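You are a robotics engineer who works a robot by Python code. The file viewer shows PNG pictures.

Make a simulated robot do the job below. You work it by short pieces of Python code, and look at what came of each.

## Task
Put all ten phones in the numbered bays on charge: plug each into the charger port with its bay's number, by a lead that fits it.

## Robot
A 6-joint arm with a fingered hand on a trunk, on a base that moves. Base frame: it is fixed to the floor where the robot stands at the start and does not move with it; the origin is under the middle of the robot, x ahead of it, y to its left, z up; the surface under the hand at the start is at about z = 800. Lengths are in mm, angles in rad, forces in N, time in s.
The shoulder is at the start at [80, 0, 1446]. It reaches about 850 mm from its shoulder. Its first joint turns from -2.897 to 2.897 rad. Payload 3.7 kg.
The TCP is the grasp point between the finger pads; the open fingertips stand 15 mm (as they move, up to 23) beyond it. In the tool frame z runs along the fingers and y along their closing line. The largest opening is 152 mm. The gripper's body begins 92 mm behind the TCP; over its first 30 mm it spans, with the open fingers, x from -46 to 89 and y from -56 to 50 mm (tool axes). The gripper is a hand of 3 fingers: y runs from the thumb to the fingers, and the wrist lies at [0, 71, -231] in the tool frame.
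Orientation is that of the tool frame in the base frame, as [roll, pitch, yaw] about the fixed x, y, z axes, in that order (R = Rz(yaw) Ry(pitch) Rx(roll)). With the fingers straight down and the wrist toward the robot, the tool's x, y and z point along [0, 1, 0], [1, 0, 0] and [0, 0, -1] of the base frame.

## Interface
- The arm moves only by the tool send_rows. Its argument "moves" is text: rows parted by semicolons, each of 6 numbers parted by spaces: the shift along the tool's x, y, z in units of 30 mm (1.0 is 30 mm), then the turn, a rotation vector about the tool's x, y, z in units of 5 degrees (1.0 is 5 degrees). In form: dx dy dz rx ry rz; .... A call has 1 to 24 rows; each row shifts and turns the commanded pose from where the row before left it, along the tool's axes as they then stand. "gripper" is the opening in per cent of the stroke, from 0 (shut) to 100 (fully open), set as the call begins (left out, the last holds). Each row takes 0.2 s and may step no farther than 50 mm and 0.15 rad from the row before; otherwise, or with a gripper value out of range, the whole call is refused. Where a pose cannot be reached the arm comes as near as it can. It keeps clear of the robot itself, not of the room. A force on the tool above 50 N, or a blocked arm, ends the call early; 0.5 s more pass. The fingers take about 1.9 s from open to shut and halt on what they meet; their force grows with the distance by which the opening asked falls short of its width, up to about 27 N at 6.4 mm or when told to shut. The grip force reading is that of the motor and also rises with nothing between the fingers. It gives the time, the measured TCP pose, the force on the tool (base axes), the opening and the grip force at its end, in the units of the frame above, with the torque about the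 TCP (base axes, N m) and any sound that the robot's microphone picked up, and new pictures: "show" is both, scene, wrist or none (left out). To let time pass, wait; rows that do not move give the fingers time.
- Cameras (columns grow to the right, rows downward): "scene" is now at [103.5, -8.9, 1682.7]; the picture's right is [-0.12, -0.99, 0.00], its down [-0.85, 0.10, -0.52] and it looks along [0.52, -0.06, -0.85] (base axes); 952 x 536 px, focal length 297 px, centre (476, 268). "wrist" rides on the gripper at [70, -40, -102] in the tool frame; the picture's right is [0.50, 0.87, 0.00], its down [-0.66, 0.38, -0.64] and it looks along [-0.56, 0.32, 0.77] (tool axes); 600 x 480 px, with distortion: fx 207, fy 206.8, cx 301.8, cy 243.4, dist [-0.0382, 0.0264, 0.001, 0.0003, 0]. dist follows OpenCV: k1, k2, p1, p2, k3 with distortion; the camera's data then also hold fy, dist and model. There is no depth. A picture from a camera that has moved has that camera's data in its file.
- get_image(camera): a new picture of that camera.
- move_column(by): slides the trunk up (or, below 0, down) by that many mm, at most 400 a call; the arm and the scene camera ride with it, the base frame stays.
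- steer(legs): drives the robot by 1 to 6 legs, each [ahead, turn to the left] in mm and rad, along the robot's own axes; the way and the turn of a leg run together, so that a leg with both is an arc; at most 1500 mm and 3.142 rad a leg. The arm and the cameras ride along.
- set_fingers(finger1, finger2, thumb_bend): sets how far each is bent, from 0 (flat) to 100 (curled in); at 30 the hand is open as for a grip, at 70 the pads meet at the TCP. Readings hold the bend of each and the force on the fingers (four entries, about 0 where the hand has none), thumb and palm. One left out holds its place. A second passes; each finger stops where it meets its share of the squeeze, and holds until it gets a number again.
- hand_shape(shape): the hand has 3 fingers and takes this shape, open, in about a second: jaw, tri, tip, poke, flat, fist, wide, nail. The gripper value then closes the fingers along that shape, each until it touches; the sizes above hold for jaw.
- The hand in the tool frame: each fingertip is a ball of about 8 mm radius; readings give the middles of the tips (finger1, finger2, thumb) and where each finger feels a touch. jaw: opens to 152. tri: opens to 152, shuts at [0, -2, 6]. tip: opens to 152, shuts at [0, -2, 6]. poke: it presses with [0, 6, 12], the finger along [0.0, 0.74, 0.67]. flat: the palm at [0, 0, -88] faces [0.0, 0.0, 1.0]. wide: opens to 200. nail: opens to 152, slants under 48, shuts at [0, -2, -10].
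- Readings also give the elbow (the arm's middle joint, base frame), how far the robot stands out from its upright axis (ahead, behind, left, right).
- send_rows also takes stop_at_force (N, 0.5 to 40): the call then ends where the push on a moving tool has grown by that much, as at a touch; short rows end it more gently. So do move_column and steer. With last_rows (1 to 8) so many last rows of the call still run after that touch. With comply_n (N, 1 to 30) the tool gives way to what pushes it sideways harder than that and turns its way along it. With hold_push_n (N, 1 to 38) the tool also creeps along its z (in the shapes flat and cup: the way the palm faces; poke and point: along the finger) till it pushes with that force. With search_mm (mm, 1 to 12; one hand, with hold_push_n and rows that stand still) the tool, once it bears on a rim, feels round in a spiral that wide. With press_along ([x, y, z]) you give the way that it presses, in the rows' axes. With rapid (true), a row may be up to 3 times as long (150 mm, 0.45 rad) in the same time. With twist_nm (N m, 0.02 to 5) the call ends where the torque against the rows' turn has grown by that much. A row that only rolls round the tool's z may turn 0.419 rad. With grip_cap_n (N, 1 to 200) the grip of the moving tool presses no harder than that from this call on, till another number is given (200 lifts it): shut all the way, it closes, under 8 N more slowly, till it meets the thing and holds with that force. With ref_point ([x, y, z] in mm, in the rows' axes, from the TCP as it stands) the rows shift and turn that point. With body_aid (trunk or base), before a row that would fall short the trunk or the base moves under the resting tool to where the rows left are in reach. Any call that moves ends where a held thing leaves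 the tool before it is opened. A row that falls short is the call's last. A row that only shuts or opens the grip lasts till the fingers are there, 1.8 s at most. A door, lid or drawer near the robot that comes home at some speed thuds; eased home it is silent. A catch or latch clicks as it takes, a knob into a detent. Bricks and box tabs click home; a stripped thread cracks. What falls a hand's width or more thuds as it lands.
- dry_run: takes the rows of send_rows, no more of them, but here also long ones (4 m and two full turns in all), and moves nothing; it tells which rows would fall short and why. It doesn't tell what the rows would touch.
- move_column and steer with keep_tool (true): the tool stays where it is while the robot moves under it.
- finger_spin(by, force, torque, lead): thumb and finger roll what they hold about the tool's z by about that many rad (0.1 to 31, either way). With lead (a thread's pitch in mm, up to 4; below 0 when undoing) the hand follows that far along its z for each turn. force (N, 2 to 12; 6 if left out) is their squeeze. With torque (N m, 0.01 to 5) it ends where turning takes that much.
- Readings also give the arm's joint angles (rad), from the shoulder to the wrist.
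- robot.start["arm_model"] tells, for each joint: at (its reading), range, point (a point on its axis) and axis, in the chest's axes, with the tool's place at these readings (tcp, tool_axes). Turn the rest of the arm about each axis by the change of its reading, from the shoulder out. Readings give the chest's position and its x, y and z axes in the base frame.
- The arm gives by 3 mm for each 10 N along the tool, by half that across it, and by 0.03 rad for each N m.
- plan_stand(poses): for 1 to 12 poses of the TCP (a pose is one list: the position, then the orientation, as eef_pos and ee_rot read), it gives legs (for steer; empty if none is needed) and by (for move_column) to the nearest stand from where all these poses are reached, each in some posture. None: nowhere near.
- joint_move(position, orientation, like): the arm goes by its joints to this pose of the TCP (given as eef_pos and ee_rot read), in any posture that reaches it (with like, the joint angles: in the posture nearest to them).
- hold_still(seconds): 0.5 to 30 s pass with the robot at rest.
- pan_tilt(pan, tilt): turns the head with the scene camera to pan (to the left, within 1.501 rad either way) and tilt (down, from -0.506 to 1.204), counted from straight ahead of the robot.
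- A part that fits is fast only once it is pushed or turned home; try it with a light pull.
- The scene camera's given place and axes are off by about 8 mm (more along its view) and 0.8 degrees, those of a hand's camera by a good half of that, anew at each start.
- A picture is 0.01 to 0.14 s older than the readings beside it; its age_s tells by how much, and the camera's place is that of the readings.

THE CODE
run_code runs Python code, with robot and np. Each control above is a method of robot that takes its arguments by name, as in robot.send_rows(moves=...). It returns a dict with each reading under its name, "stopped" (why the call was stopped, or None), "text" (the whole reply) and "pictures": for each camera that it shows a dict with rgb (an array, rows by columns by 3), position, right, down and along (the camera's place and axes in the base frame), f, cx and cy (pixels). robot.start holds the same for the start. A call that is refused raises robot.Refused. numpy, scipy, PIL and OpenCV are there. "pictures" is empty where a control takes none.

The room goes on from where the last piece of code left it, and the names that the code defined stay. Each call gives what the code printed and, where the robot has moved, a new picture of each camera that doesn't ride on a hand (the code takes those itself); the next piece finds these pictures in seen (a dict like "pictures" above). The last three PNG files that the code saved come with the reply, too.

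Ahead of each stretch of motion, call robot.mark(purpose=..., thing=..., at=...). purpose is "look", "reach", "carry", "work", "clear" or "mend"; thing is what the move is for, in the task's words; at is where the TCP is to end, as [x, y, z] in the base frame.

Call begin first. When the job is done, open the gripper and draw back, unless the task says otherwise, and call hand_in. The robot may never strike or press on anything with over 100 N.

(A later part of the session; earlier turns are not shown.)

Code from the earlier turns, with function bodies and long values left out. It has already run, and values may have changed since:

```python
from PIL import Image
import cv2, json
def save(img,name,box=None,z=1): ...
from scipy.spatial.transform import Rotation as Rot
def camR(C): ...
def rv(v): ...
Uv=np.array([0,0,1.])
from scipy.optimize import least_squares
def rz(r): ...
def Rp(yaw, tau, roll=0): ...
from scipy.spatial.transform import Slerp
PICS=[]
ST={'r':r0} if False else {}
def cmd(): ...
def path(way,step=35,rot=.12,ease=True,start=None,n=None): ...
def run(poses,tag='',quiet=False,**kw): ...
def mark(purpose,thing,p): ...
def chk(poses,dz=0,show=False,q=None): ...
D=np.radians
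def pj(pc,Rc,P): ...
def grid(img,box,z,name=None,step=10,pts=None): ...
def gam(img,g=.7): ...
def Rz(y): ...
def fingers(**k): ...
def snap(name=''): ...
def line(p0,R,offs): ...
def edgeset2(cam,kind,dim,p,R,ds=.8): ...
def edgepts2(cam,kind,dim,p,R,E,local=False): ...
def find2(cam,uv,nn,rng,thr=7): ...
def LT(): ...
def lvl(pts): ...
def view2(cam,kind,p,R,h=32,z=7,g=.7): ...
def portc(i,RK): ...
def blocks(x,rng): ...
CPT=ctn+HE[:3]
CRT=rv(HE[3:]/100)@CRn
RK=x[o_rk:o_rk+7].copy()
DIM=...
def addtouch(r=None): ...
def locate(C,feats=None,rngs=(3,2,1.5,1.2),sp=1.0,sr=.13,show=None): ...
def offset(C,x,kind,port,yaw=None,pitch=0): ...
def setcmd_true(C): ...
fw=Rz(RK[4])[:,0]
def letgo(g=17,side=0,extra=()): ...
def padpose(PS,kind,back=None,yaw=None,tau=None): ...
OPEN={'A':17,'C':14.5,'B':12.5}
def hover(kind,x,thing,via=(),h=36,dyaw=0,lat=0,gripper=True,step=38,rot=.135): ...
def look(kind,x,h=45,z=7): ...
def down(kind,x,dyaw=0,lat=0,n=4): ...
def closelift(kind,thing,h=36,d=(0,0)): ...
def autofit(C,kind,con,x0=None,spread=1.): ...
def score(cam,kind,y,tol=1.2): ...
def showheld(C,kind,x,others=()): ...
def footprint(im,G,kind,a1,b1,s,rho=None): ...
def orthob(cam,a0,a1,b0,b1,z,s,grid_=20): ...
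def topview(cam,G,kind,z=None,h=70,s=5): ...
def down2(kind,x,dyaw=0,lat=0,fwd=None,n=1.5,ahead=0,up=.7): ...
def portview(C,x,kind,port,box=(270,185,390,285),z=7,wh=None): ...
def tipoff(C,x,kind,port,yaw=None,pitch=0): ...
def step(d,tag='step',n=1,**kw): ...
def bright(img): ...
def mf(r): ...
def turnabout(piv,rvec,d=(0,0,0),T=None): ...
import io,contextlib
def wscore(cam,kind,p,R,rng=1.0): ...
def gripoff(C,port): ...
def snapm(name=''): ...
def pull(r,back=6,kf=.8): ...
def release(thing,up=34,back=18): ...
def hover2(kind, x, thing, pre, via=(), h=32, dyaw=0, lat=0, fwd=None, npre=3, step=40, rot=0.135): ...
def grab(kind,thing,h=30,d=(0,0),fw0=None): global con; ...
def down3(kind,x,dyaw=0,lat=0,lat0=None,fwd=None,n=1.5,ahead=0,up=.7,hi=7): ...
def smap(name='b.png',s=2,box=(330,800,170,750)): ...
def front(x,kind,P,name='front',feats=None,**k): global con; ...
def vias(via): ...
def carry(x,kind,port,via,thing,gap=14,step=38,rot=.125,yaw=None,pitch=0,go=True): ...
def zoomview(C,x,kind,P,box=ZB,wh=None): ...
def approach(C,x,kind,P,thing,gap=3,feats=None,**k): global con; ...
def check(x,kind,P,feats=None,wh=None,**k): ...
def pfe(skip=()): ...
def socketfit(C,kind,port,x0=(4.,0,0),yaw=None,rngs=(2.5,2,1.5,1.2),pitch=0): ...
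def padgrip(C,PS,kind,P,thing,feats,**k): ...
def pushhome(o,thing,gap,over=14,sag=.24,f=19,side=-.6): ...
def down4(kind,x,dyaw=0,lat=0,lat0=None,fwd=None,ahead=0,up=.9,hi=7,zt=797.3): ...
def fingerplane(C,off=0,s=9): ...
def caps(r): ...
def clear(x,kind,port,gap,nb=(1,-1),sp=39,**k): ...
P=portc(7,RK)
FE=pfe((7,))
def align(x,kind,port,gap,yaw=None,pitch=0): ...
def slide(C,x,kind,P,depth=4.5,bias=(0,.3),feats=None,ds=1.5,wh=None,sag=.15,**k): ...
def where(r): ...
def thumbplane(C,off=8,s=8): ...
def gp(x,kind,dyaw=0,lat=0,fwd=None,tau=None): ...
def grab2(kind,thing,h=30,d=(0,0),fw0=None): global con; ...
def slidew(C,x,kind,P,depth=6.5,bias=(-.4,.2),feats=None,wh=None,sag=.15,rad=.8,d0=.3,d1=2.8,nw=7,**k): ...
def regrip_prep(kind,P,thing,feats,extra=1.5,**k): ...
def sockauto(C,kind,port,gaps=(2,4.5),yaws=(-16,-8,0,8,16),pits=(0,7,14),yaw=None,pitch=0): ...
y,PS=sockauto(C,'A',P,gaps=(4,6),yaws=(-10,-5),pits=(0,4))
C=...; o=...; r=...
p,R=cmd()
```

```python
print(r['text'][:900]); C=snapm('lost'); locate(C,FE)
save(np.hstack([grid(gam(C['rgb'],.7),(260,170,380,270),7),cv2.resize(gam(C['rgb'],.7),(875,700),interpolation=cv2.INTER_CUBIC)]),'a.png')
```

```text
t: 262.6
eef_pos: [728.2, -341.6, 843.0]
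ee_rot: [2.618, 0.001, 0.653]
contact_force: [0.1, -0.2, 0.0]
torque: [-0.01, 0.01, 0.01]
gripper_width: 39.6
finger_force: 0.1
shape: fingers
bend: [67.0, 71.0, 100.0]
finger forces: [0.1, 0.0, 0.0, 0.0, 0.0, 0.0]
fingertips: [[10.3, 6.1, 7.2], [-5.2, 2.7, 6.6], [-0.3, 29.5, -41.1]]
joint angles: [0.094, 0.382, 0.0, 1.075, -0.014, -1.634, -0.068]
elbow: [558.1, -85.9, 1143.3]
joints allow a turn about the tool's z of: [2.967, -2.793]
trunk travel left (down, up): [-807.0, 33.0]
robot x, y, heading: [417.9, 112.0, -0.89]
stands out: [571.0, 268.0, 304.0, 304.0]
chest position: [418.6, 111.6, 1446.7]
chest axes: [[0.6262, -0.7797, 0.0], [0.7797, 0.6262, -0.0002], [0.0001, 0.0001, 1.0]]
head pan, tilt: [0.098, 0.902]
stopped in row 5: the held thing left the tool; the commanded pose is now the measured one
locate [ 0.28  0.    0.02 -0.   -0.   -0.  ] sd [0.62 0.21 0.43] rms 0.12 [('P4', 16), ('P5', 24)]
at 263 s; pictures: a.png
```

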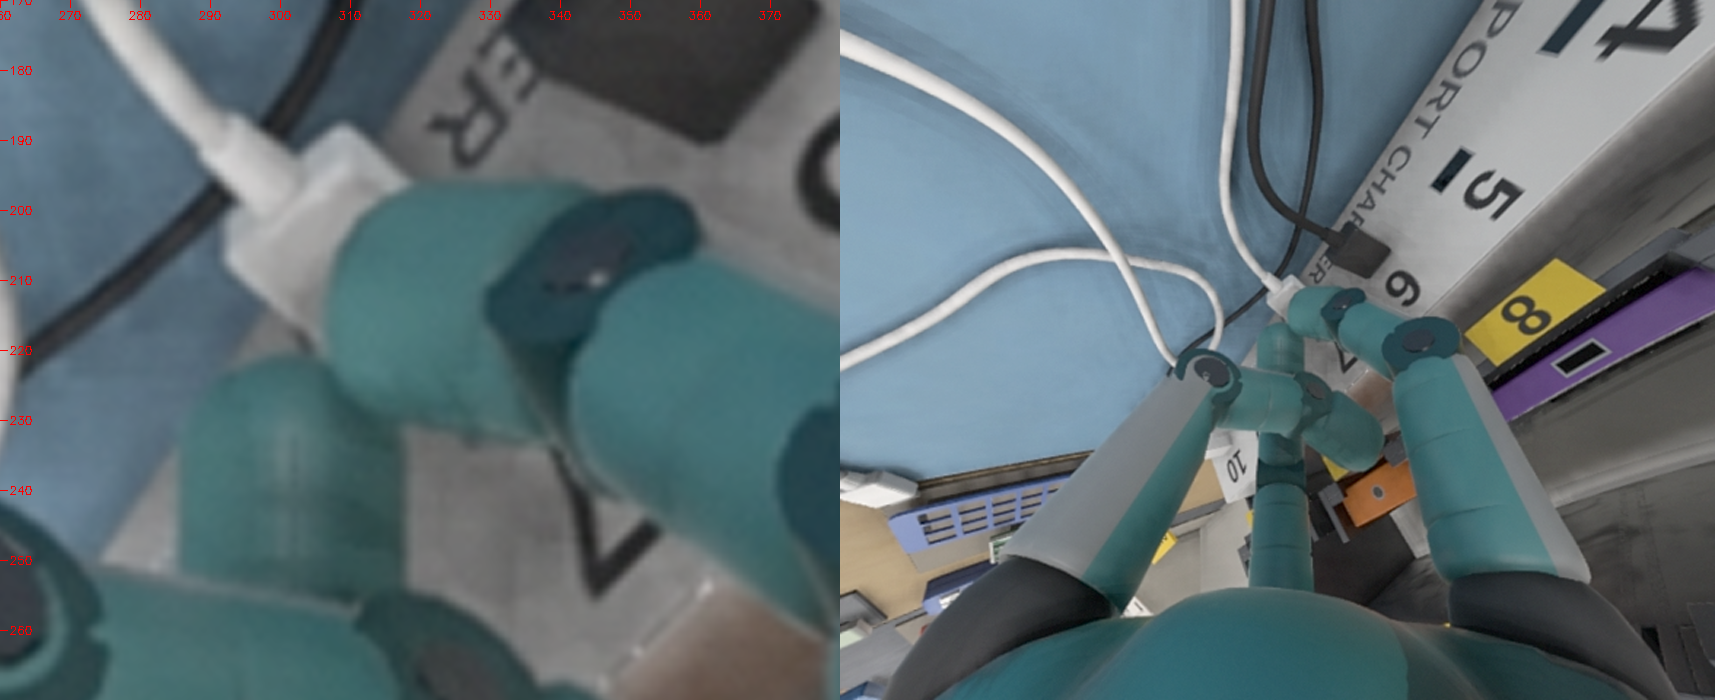

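```python
p,R=cmd(); mark('mend','USB plug in charger port 7',p+[-4,4,11])
r=run(path([(p+[-4,4,11],R)],step=8),'up'); fingers(finger1=61.5,finger2=61.5)
C=snap('hang'); locate(C,FE)
def sockfree(C,kind,port,gaps,yaws,pits,rolls=(0,)):
    cam=C['cam']; Rw=Rz(RK[4]); out=[]
    def pose(y):
        R=Rw@Rot.from_euler('ZYX',[y[1],-y[2],y[5]],degrees=True).as_matrix(); return port+Rw@[0,y[3],y[4]]-R[:,0]*y[0],R
    for g in gaps:
      for yw in yaws:
        for pt in pits:
          for rl in rolls:
            x0=np.array([g,yw,pt,0,0,rl],float); x=x0.copy()
            try:
              for rng in (2.5,1.8,1.2):
                p,R=pose(x); E=edgeset2(cam,kind,DIM[kind],p,R); uv,nn=edgepts2(cam,kind,DIM[kind],p,R,E); tg,w=find2(cam,uv,nn,rng,thr=5); m=(w>0)
                def f(y):
                    e=((edgepts2(cam,kind,DIM[kind],*pose(y),E[m])[0]-tg[m])*nn[m]).sum(1)*np.sqrt(w[m])/.9
                    return np.r_[np.sign(e)*np.sqrt(2*np.log1p(e*e/2)),(y-np.r_[x0[:3],0,0,0])/[2,8,8,.3,.25,4]]
                x=least_squares(f,x).x
              out.append((wscore(cam,kind,*pose(x))-(x[5]/5)**2,x,pose(x)))
            except Exception: pass
    out.sort(key=lambda t:-t[0]); print([(round(s,1),y.round(1).tolist()) for s,y,_ in out[:4]]); y,PS=out[0][1:]
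    u,v=pj(cam['position'],camR(cam),PS[0]-PS[1][:,0]*7)[0].astype(int)
    save(np.hstack([view2(cam,kind,*PS,h=36,z=11),grid(bright(C['rgb']),(u-36,v-36,u+36,v+36),11)]),'a.png'); return y,PS
y,PS=sockfree(C,'A',P,(5.5,7.5),(-24,-16,-8),(4,14,24))
```

```text
up t 263.7 stop None p [711.71 372.55 852.8 ] err [ 0.12  1.28 -1.2 ] rerr [-0.06  0.11 -0.06] F [-0.76  0.33  0.4 ] ff [0.0, 0.0, 0.0, 0.0, 0.0, 0.0] zc 1446.7
fingers None [61.0, 63.0, 100.0] [(25.5, 5.8), (22.8, 6.5), (-28.9, -41.0)] [0.0, 0.0, 0.1, 0.0, 0.1, 0.0]
locate [ 0.36  0.73  0.69  0.01 -0.    0.  ] sd [0.55 0.2  0.42] rms 0.2 [('P4', 24), ('P5', 24)]
[(np.float64(95.9), [8.1, -17.6, 23.3, -0.2, 0.1, 11.4]), (np.float64(95.3), [8.0, -17.3, 23.9, -0.2, 0.1, 11.7]), (np.float64(93.3), [7.7, -17.0, 25.2, -0.2, 0.1, 11.3]), (np.float64(80.8), [7.2, -19.2, 26.6, -0.2, 0.1, -7.3])]
at 265 s; pictures: scene, a.png
```

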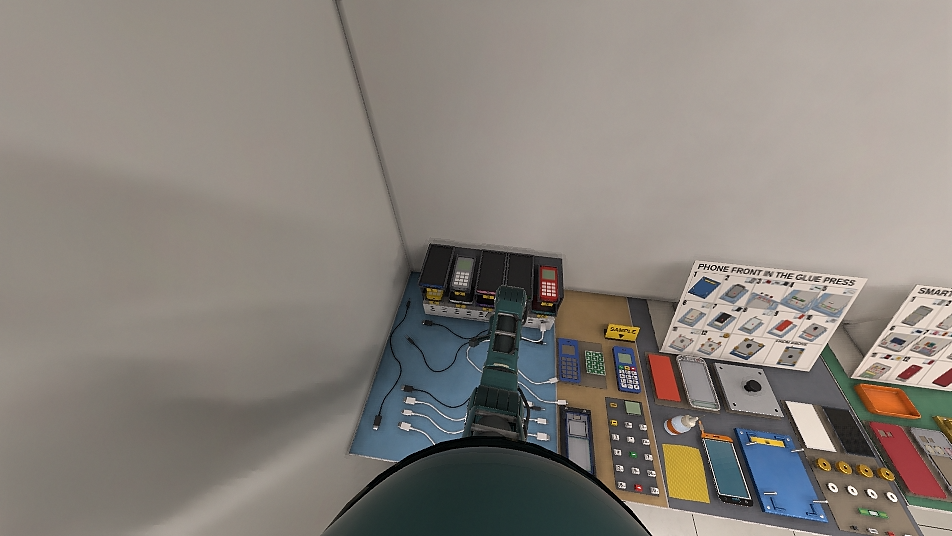

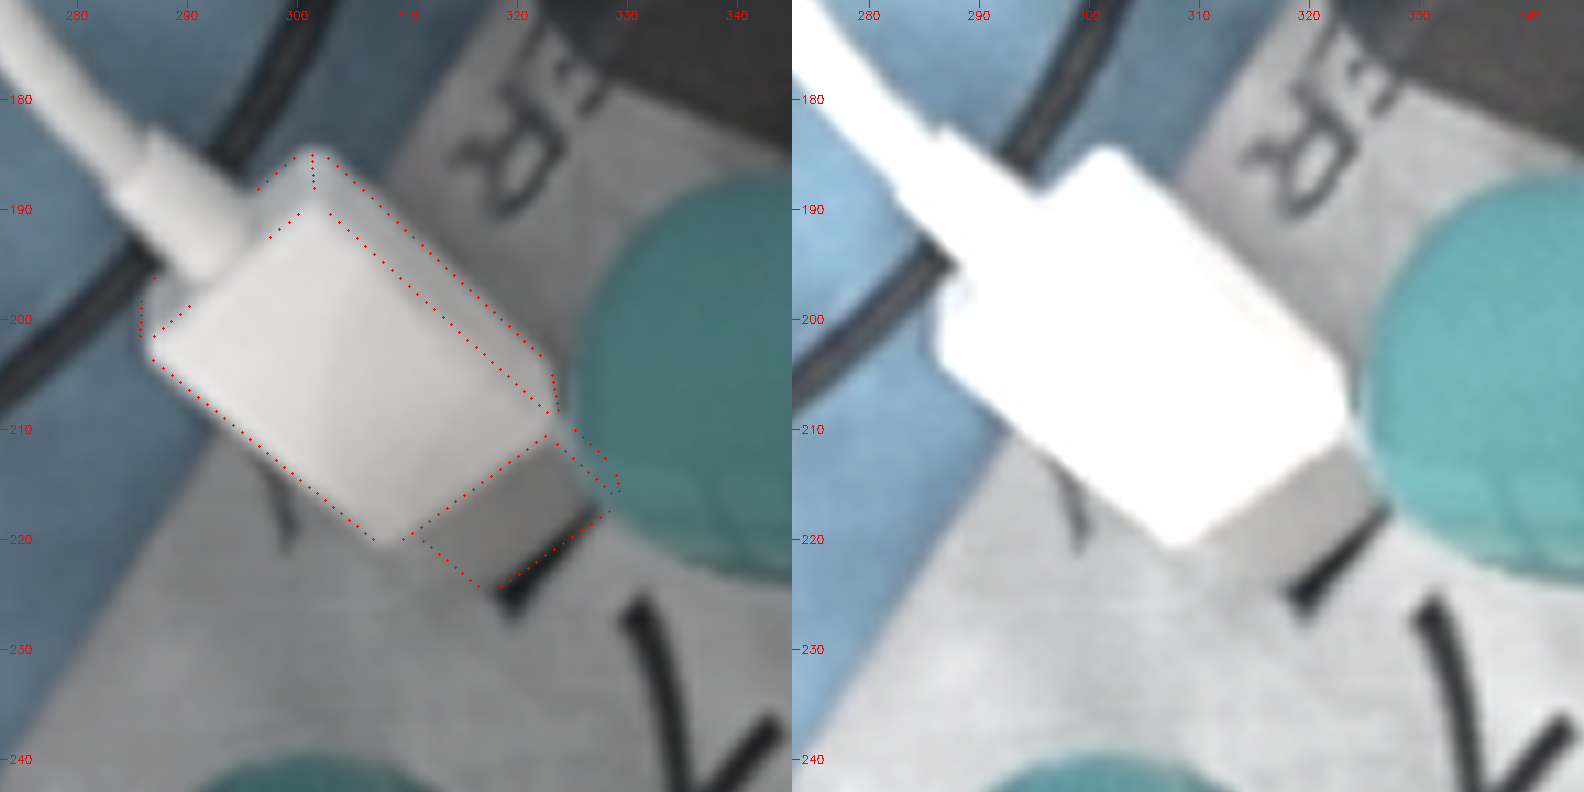

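```python
Cl=[c for c in PICS if c['name']=='lost'][-1]
def fingerplane(C,off=0,s=8):
    rr=np.arange(0,80,1/s); zz=np.arange(-65,22,1/s); Z,Rr=np.meshgrid(zz,rr,indexing='ij'); e=np.array([.866,.5,0]); n=np.array([.5,-.866,0])
    Pn=Rr.reshape(-1,1)*e+Z.reshape(-1,1)*np.array([0,0,1.])+n*off; uv=pj(CPT,CRT,Pn).astype(np.float32)
    im=cv2.remap(gam(C['rgb'],.7),uv[:,0].reshape(Z.shape),uv[:,1].reshape(Z.shape),cv2.INTER_CUBIC)
    for r_ in range(0,80,10):
        cv2.putText(im,str(r_),(r_*s,12),0,.45,(255,0,0),1)
        for z_ in range(-60,22,10): cv2.circle(im,(r_*s,(z_+65)*s),2,(255,0,0),-1)
    for z_ in range(-60,22,10): cv2.putText(im,str(z_),(4,(z_+65)*s),0,.45,(255,0,0),1)
    t=C['r']['fingertips'][0]; cv2.circle(im,(int(np.hypot(t[0],t[1])*s),int((t[2]+65)*s)),8*s,(255,255,0),1)
    return im
save(np.hstack([fingerplane(C,8),fingerplane(Cl,8)]),'a.png'); save(cv2.resize(gam(C['rgb'],.7),(1200,960),interpolation=cv2.INTER_CUBIC),'b.png')
```

```text
at 265 s; pictures: a.png, b.png
```

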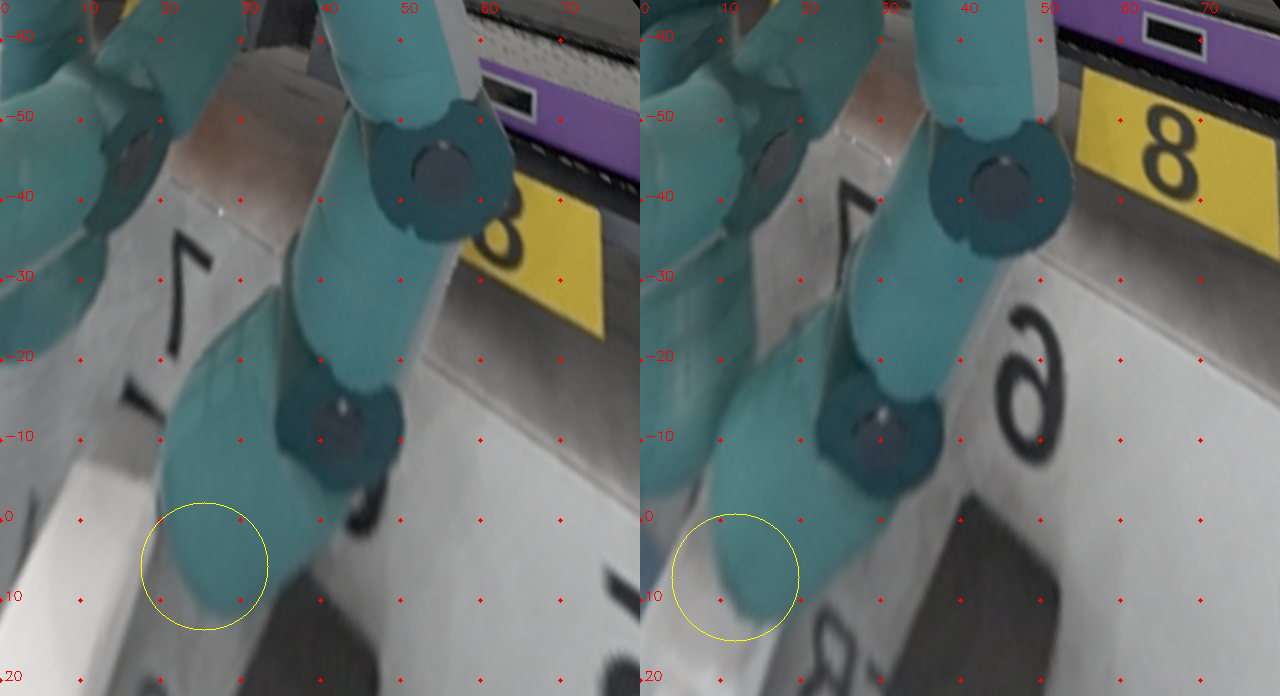

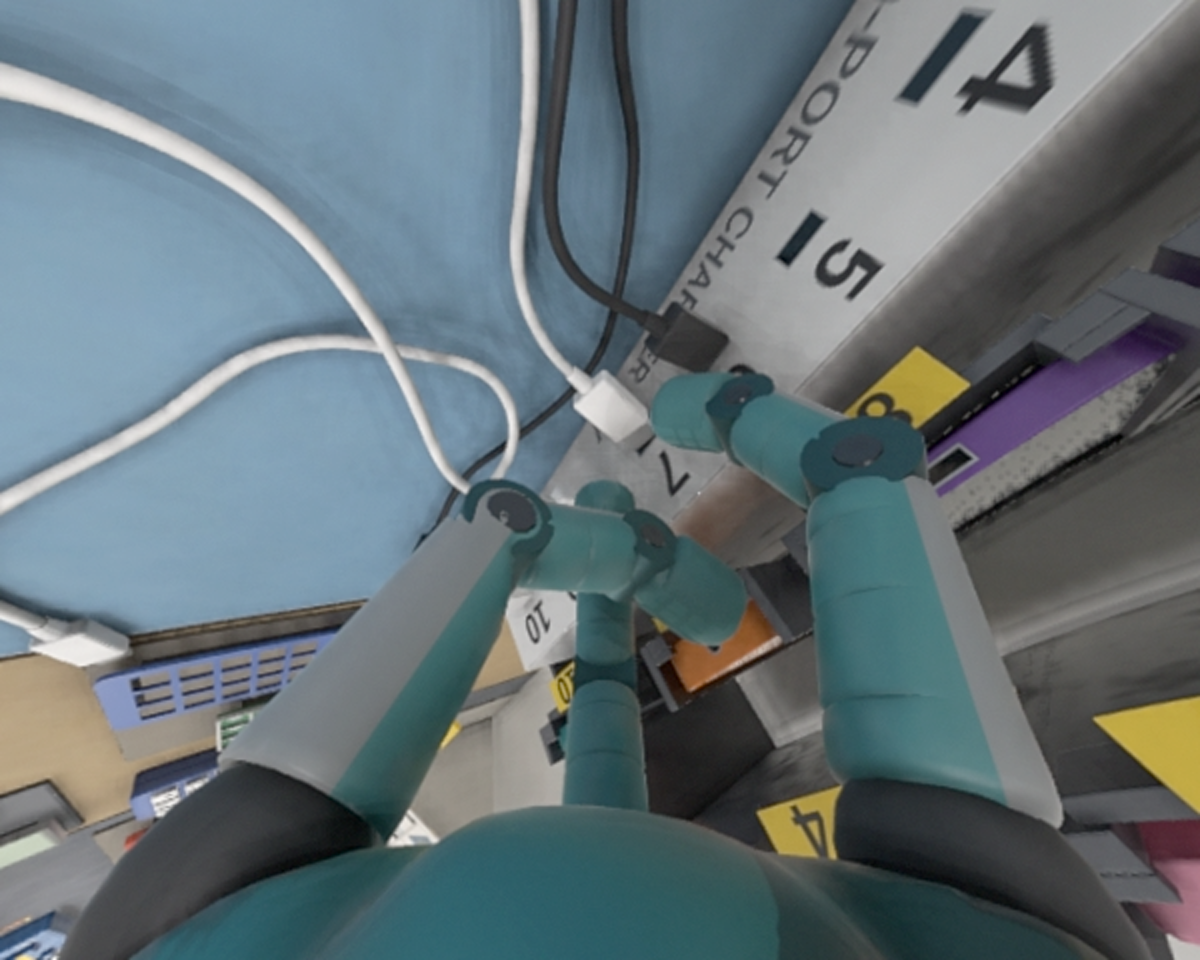

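```python
def bendgeo(b):
    t=(b-61)/6; L=lambda u,v: np.array(u)+(np.array(v)-np.array(u))*t
    pts=[L((25.5,6.3),(12,7.2)),L((42.5,-11.5),(30,-11)),L((55,-43.5),(45,-41.5))]
    return [np.array([[sg*.866*q[0],.5*q[0],q[1]] for q in pts]) for sg in(1,-1)]
def sample(F): return np.vstack([F[0]+(F[1]-F[0])*np.linspace(0,1,13)[:,None],F[1]+(F[2]-F[1])*np.linspace(0,1,13)[:,None]])
def dbox(Q,c,R,hs): return np.linalg.norm(np.maximum(abs((Q-c)@R)-(np.array(hs)-1),0),axis=1).min()-1
def dline(Q,pts):
    pts=np.array(pts,float); Z=np.vstack([pts[i]+(pts[i+1]-pts[i])*np.linspace(0,1,10)[:,None] for i in range(len(pts)-1)]); return np.linalg.norm(Q[:,None]-Z[None],axis=2).min()
Rw=Rz(RK[4])
def clr(T,b):
    out=[]
    for F,i in zip(bendgeo(b),(6,8)):
        Q=T[0]+sample(F)@T[1].T; c=portc(i,RK); cab=[c+Rw@v for v in np.array([(-24,0,0),(-33,0,0),(-46,3,-4),(-58,13,-14)],float)]
        out.append((round(min(dbox(Q,c-fw*12,Rw,(12,7.85,3.5)),dline(Q,cab)-2.5)-8,1),round(dbox(Q,PS[0]-PS[1][:,0]*12,PS[1],(12,7.85,3.5))-8,1)))
    return out
pin=PS[0]-PS[1][:,0]*31.5; print(pin,Rw.T@(pin-P)); PINT=np.array([0,5.5,7.])
for yw in (-17,-11,-5):
    for rl in (8,16):
        R=Rp(D(yw),D(50),D(rl)); T=(pin-R@PINT,R); print(yw,rl,'open',np.array(clr(T,65)).ravel(),'shut',np.array(clr(T,67.5)).ravel(),chk([T])[:2])
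```

```text
[712.96 380.42 820.52] [-34.71  10.77 -15.55]
-17 8 open [-4.5  0.3  5.6  0.9] shut [-2.7 -0.5  8.7  0.1] (np.float64(0.859), np.float64(0.0))
-17 16 open [-0.7 -0.5  1.3  1.7] shut [ 1.  -1.   4.7  0.6] (np.float64(0.891), np.float64(0.0))
-11 8 open [-4.3  1.3  5.  -0.1] shut [-1.7  0.3  7.9 -0.7] (np.float64(0.843), np.float64(0.0))
-11 16 open [-0.7  0.4  0.4  0.6] shut [ 1.8 -0.2  3.5 -0.2] (np.float64(0.854), np.float64(0.0))
-5 8 open [-3.5  2.2  4.6 -1. ] shut [-0.7  1.2  7.2 -1.6] (np.float64(0.825), np.float64(0.0))
-5 16 open [-0.1  1.4 -0.4 -0.4] shut [ 2.7  0.6  2.4 -1.1] (np.float64(0.817), np.float64(0.0))
at 265 s; pictures: none, as the robot has not moved
```

```python
C_h=C; Rg=Rp(D(-9),D(50),D(15)); pin=PS[0]-PS[1][:,0]*32.5; Tg=(pin-Rg@PINT,Rg); Tp=(Tg[0]-Rg[:,2]*14+Uv*8,Rg)
setcmd_true(C); p,R=cmd(); ps=path([((p+Tp[0])/2+Uv*6,Rot.from_matrix([R,Rg]).mean().as_matrix()),Tp],step=12,rot=.1)
for T in ps+[Tg]: print(T[0],np.array(clr(T,65.5)).ravel())
fingers(finger1=65.5,finger2=65.5); mark('mend','USB plug in charger port 7',Tg[0])
r=run(ps,'pre'); C=snap('pre'); locate(C,FE); y,PS_=sockfree(C,'A',P,(7.5,),(-22,-17,-12),(15,23,30),rolls=(0,10))
save(cv2.resize(gam(C['rgb'],.7),(1200,960),interpolation=cv2.INTER_CUBIC),'b.png')
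```

```text
[710.42 373.71 853.67] [11.4 14.1 17.3 15.2]
[707.16 375.09 852.85] [11.6 15.6 18.4 15.9]
[703.54 376.63 851.93] [12.4 17.3 20.3 16.7]
[699.93 378.17 848.18] [12.1 16.4 20.3 15.1]
[696.31 379.71 842.9 ] [10.8 14.7 16.9 12.4]
[693.59 380.86 838.94] [ 9.8 14.3 14.2 11.5]
[692.33 381.4  837.09] [ 9.4 14.3 12.9 11.6]
[703.29 382.02 820.4 ] [-0.6  1.3  1.2  0.5]
fingers None [65.0, 65.0, 100.0] [(18.3, 5.9), (18.5, 5.9), (-30.3, -39.6)] [0.0, 0.1, 0.1, 0.0, 0.0, 0.0]
pre t 267.1 stop None p [692.14 381.23 835.8 ] err [-0.19 -0.16 -1.29] rerr [0.19 0.03 0.08] F [0.37 0.47 0.4 ] ff [0.1, 0.1, 0.0, 0.0, 0.0, 0.0] zc 1446.7
locate [ 0.22 -0.27 -0.02  0.   -0.   -0.01] sd [0.8  0.19 0.33] rms 0.11 [('P4', 21), ('P5', 24)]
[(np.float64(43.1), [7.9, -17.0, 23.9, -0.1, 0.0, 3.5]), (np.float64(43.1), [7.9, -17.0, 23.9, -0.1, 0.0, 3.5]), (np.float64(43.0), [7.7, -16.8, 24.5, -0.1, 0.0, 3.4]), (np.float64(43.0), [7.7, -16.8, 24.6, -0.1, 0.0, 3.2])]
at 267 s; pictures: scene, a.png, b.png
```

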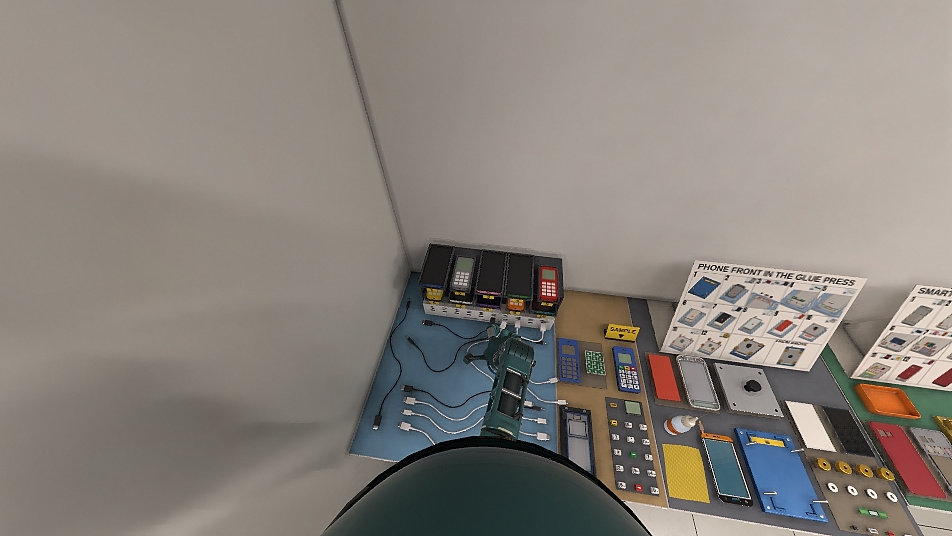

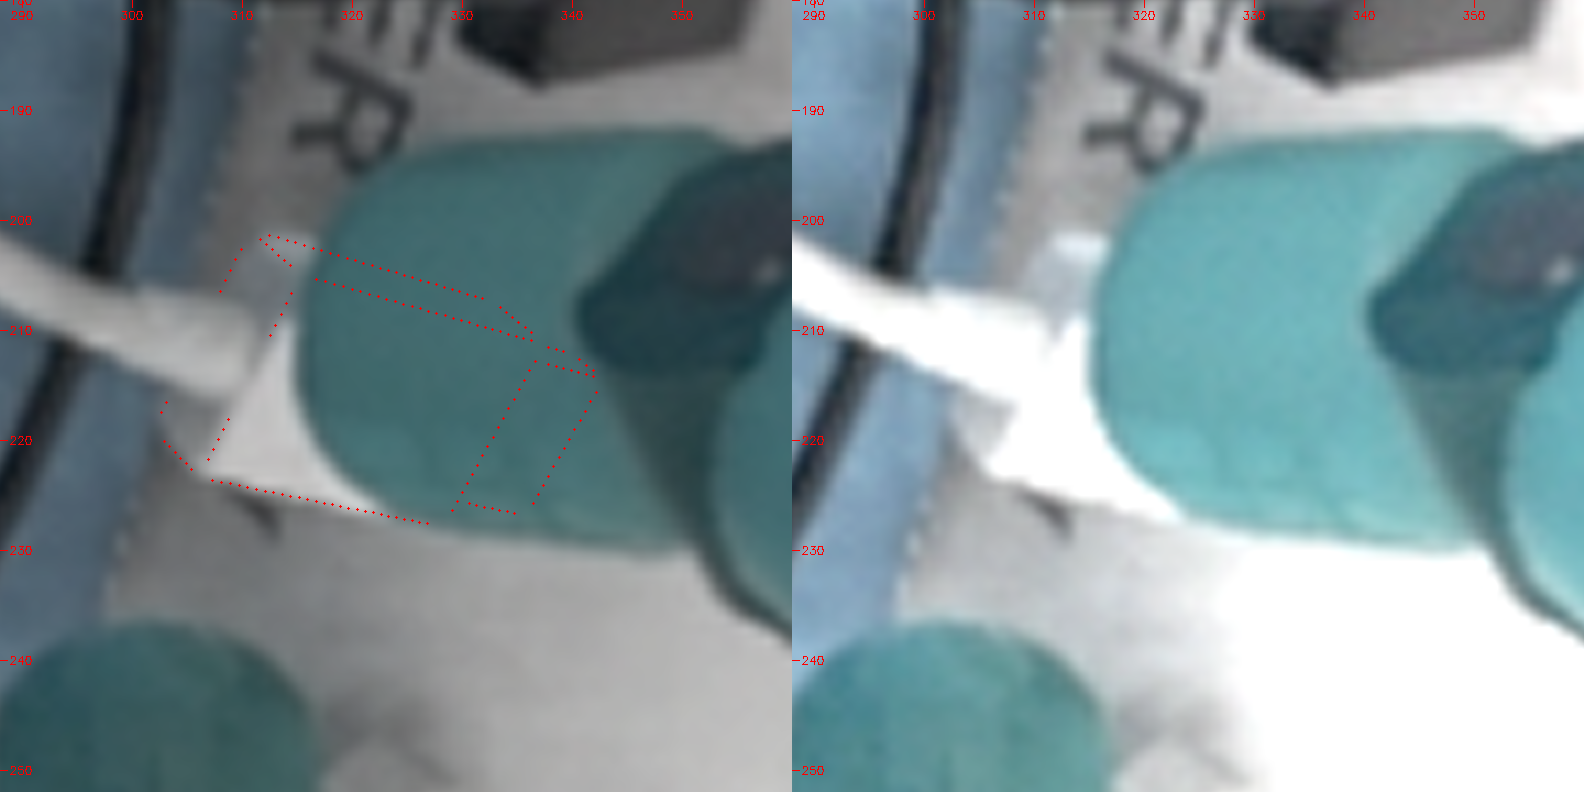

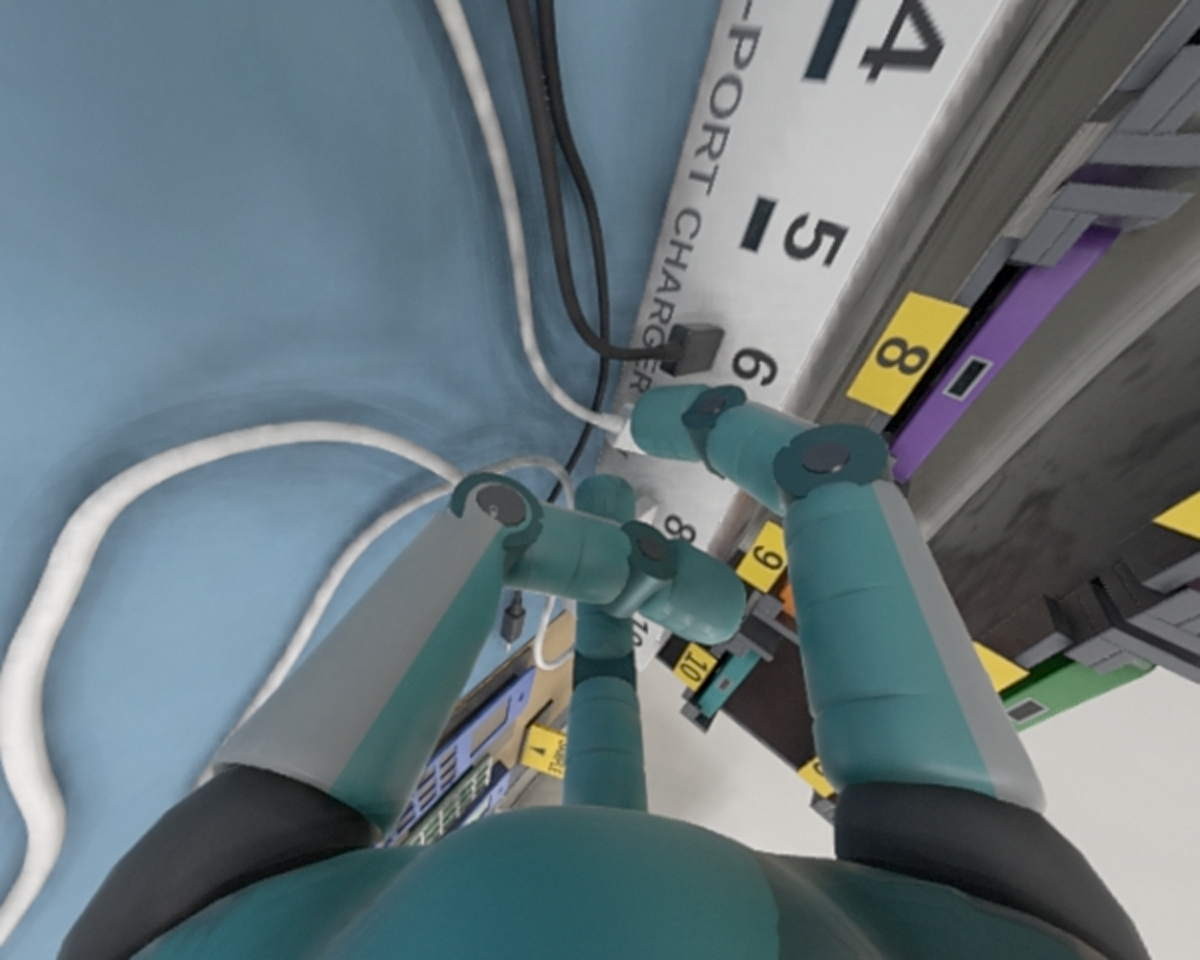

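```python
setcmd_true(C); fingers(finger1=66.3,finger2=66.3)
pin=(PS[0]-PS[1][:,0]*32.8+PS_[0]-PS_[1][:,0]*32.8)/2; Tg=(pin-Rg@PINT,Rg)
r=run(path([(Tg[0]-Rg[:,2]*4+Uv*3,Rg),Tg],step=6),'to cord'); print(r.get('touch'))
C=snap('cord'); locate(C,FE); print('true',C['T'][0],'want',Tg[0])
im=view2(C['cam'],'A',*PS_,h=40,z=10); save(np.hstack([im,cv2.resize(gam(C['rgb'],.7)[150:310,220:380],(800,800),interpolation=cv2.INTER_CUBIC)]),'a.png')
```

```text
fingers None [66.0, 66.0, 100.0] [(16.4, 6.8), (15.6, 5.6), (-30.3, -39.6)] [0.1, 0.0, 0.0, 0.0, 0.1, 0.0]
to cord t 269.4 stop None p [703.04 381.77 819.8 ] err [-0.11 -0.14 -0.27] rerr [ 0.06 -0.06  0.28] F [-0.02  0.14  0.7 ] ff [0.0, 0.1, 0.0, 0.1, 0.1, 0.0] zc 1446.7
None
locate [ 0.2   0.45  0.23  0.01 -0.   -0.  ] sd [0.76 0.18 0.25] rms 0.13 [('P4', 19), ('P5', 24)]
true [703.06 382.19 820.43] want [703.15 381.91 820.07]
at 269 s; pictures: scene, a.png
```

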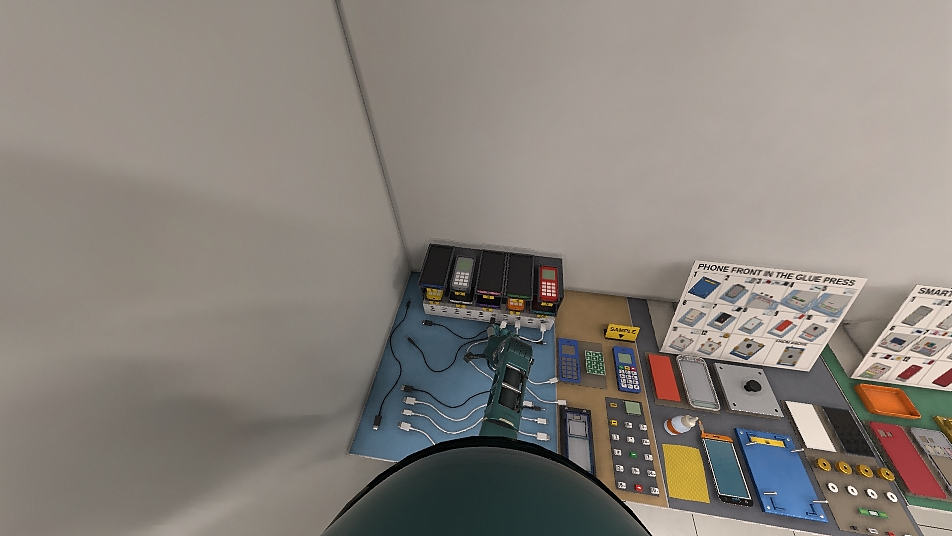

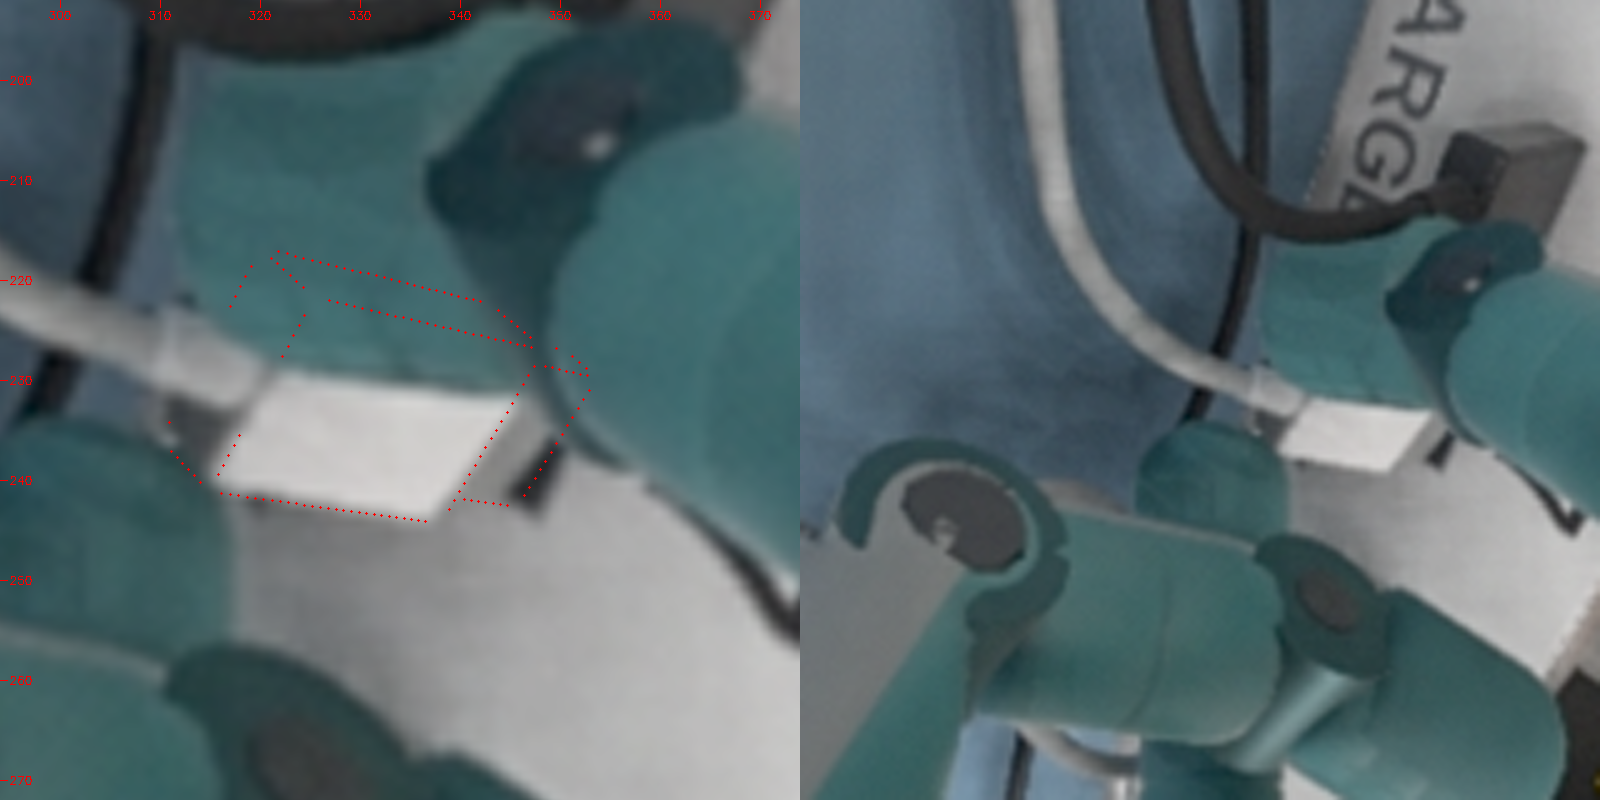

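```python
print(pj(CPT,CRT,PINT)); r=fingers(finger1=74,finger2=74); print(r.get('touch'),mf(r))
C=snap('cord'); locate(C,FE)
y,PS2=sockfree(C,'A',P,(7.5,),(-22,-17,-12),(18,24,30),rolls=(5,))
save(np.hstack([view2(C['cam'],'A',*PS2,h=40,z=10),cv2.resize(gam(C['rgb'],.7)[150:310,220:380],(800,800),interpolation=cv2.INTER_CUBIC)]),'a.png')
```

```text
[[307.78 226.92]]
fingers None [71.0, 71.0, 100.0] [(8.3, 4.5), (7.9, 4.2), (-29.0, -42.5)] [9.4, 10.3, 0.1, 0.0, 0.1, 0.0]
[[2.6, 7.4, 12.7], [-1.4, 6.8, 12.8], None] [ 0.16 -0.38  0.04]
locate [ 0.14  0.42  0.14  0.02 -0.   -0.  ] sd [0.75 0.18 0.25] rms 0.13 [('P4', 19), ('P5', 24)]
[(np.float64(34.1), [7.3, -22.0, 17.3, 0.1, -0.0, 2.0]), (np.float64(32.6), [6.9, -21.7, 18.1, 0.1, -0.0, 2.2]), (np.float64(31.5), [7.0, -20.1, 22.1, 0.0, -0.0, 0.2]), (np.float64(28.8), [5.6, -19.2, 22.5, 0.1, -0.0, 5.1])]
at 270 s; pictures: scene, a.png
```

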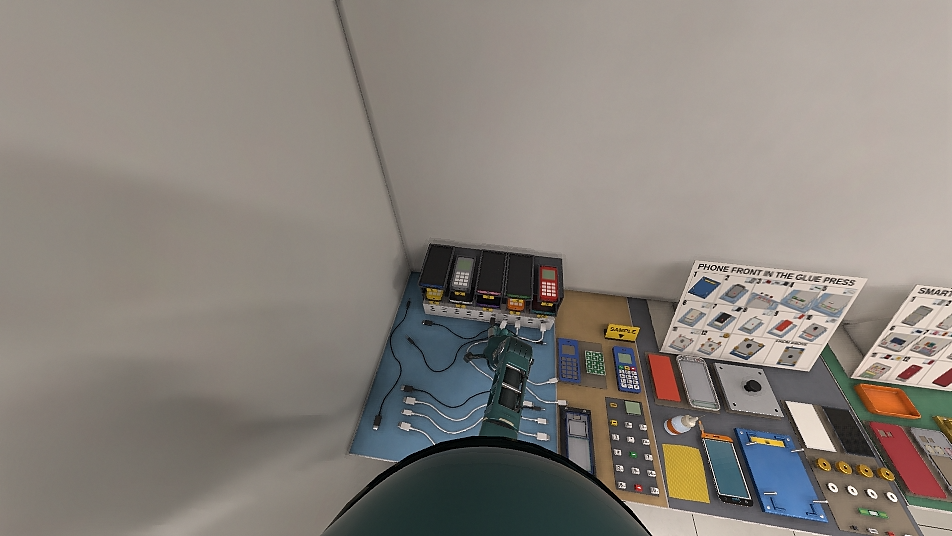

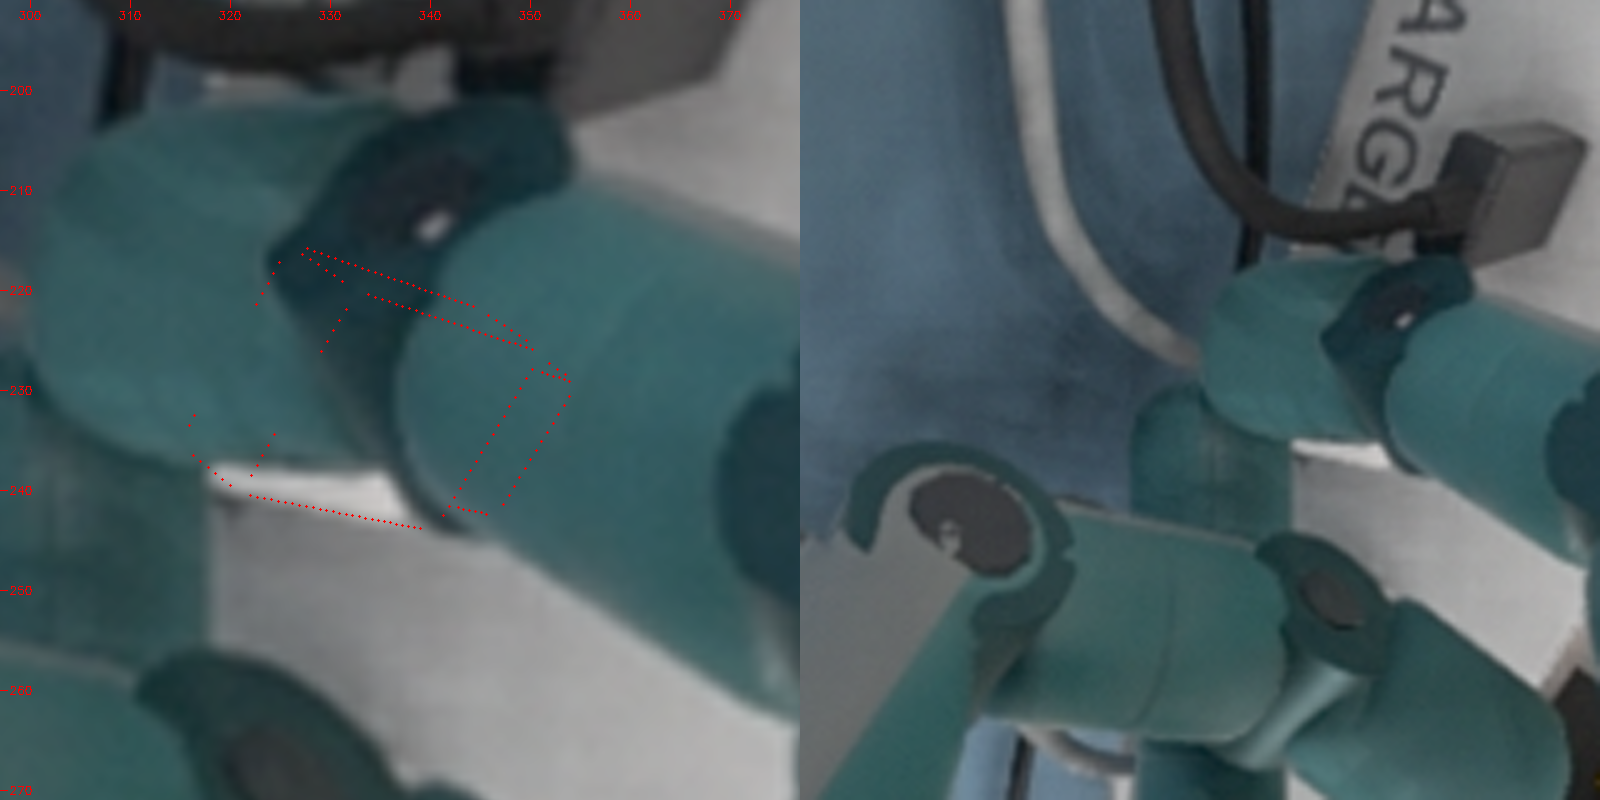

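```python
setcmd_true(C); p,R=cmd(); pt=np.array([.5,7.3,12.0]); g=p+R@pt; d=P-g; L=np.linalg.norm(d); print(Rw.T@(g-P),L)
u=d/L; ax=np.cross(u,fw); ang=np.arcsin(np.linalg.norm(ax)); ax/=np.linalg.norm(ax); print(np.degrees(ang))
Rf=Rp(RK[4]+D(4),D(29),D(4)); sl=Slerp([0,1],Rot.from_matrix([R,Rf])); ps=[]
for s in (.08,.22,.4,.58,.76,.92,1):
    Rs=sl(s).as_matrix(); gs=P-(rv(ax*ang*s)@u)*(L-1.0*min(1,2*s)); ps.append((gs-Rs@pt,Rs))
for T in ps: print(T[0],np.array(clr(T,69))[:,0])
print(chk(ps)[:2]); mark('mend','USB plug in charger port 7',ps[-1][0])
r=run(ps+[ps[-1]]*2,'swing'); where(r); print(r.get('touch'),r['bend'])
C=snapm('swung'); locate(C,FE)
y,PS2=sockfree(C,'A',P,(6.5,),(-8,0,8),(-6,0,8),rolls=(0,))
save(np.hstack([view2(C['cam'],'A',*PS2,h=40,z=10),cv2.resize(gam(C['rgb'],.7)[150:310,220:380],(800,800),interpolation=cv2.INTER_CUBIC)]),'a.png')
```

```text
[-30.94  11.37 -17.74] 37.43306875301389
34.25481173111408
[702.05 380.98 821.99] [4.5 6. ]
[700.89 378.99 825.09] [7.  7.3]
[699.84 376.41 829.17] [10.1  8.9]
[699.14 373.85 833.28] [13.3 10.6]
[698.75 371.31 837.41] [16.4 12.4]
[698.82 369.06 841.12] [19.2 13.8]
[699.01 367.95 842.97] [20.6 14.4]
(np.float64(0.327), np.float64(0.0))
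swing t 272.3 stop None p [697.56 367.81 842.2 ] err [-1.45 -0.14 -0.77] rerr [-0.29  0.19 -0.05] F [-0.1 -0.3  0. ] ff [8.5, 10.7, 0.0, 0.1, 0.1, 0.0] zc 1446.7
F [-0.05 -0.13 -0.23] T [ 0.01  0.01 -0.05] acts at y,z [-50.  -8.]
[[2.0, 6.2, 11.5], [-1.6, 5.9, 11.0], None] [71.0, 71.0, 100.0]
locate [ 0.26  0.24  0.64  0.02 -0.   -0.01] sd [0.62 0.25 0.41] rms 0.17 [('P4', 24), ('P5', 24)]
[(np.float64(16.2), [7.1, 2.8, -7.4, 0.3, -0.1, -6.4]), (np.float64(13.8), [7.0, 1.8, -3.6, 0.0, -0.0, -1.4]), (np.float64(12.0), [6.5, -6.5, -4.8, -0.0, -0.0, -3.7]), (np.float64(10.3), [6.5, -0.3, 8.2, -0.0, -0.0, -2.2])]
at 272 s; pictures: scene, a.png
```

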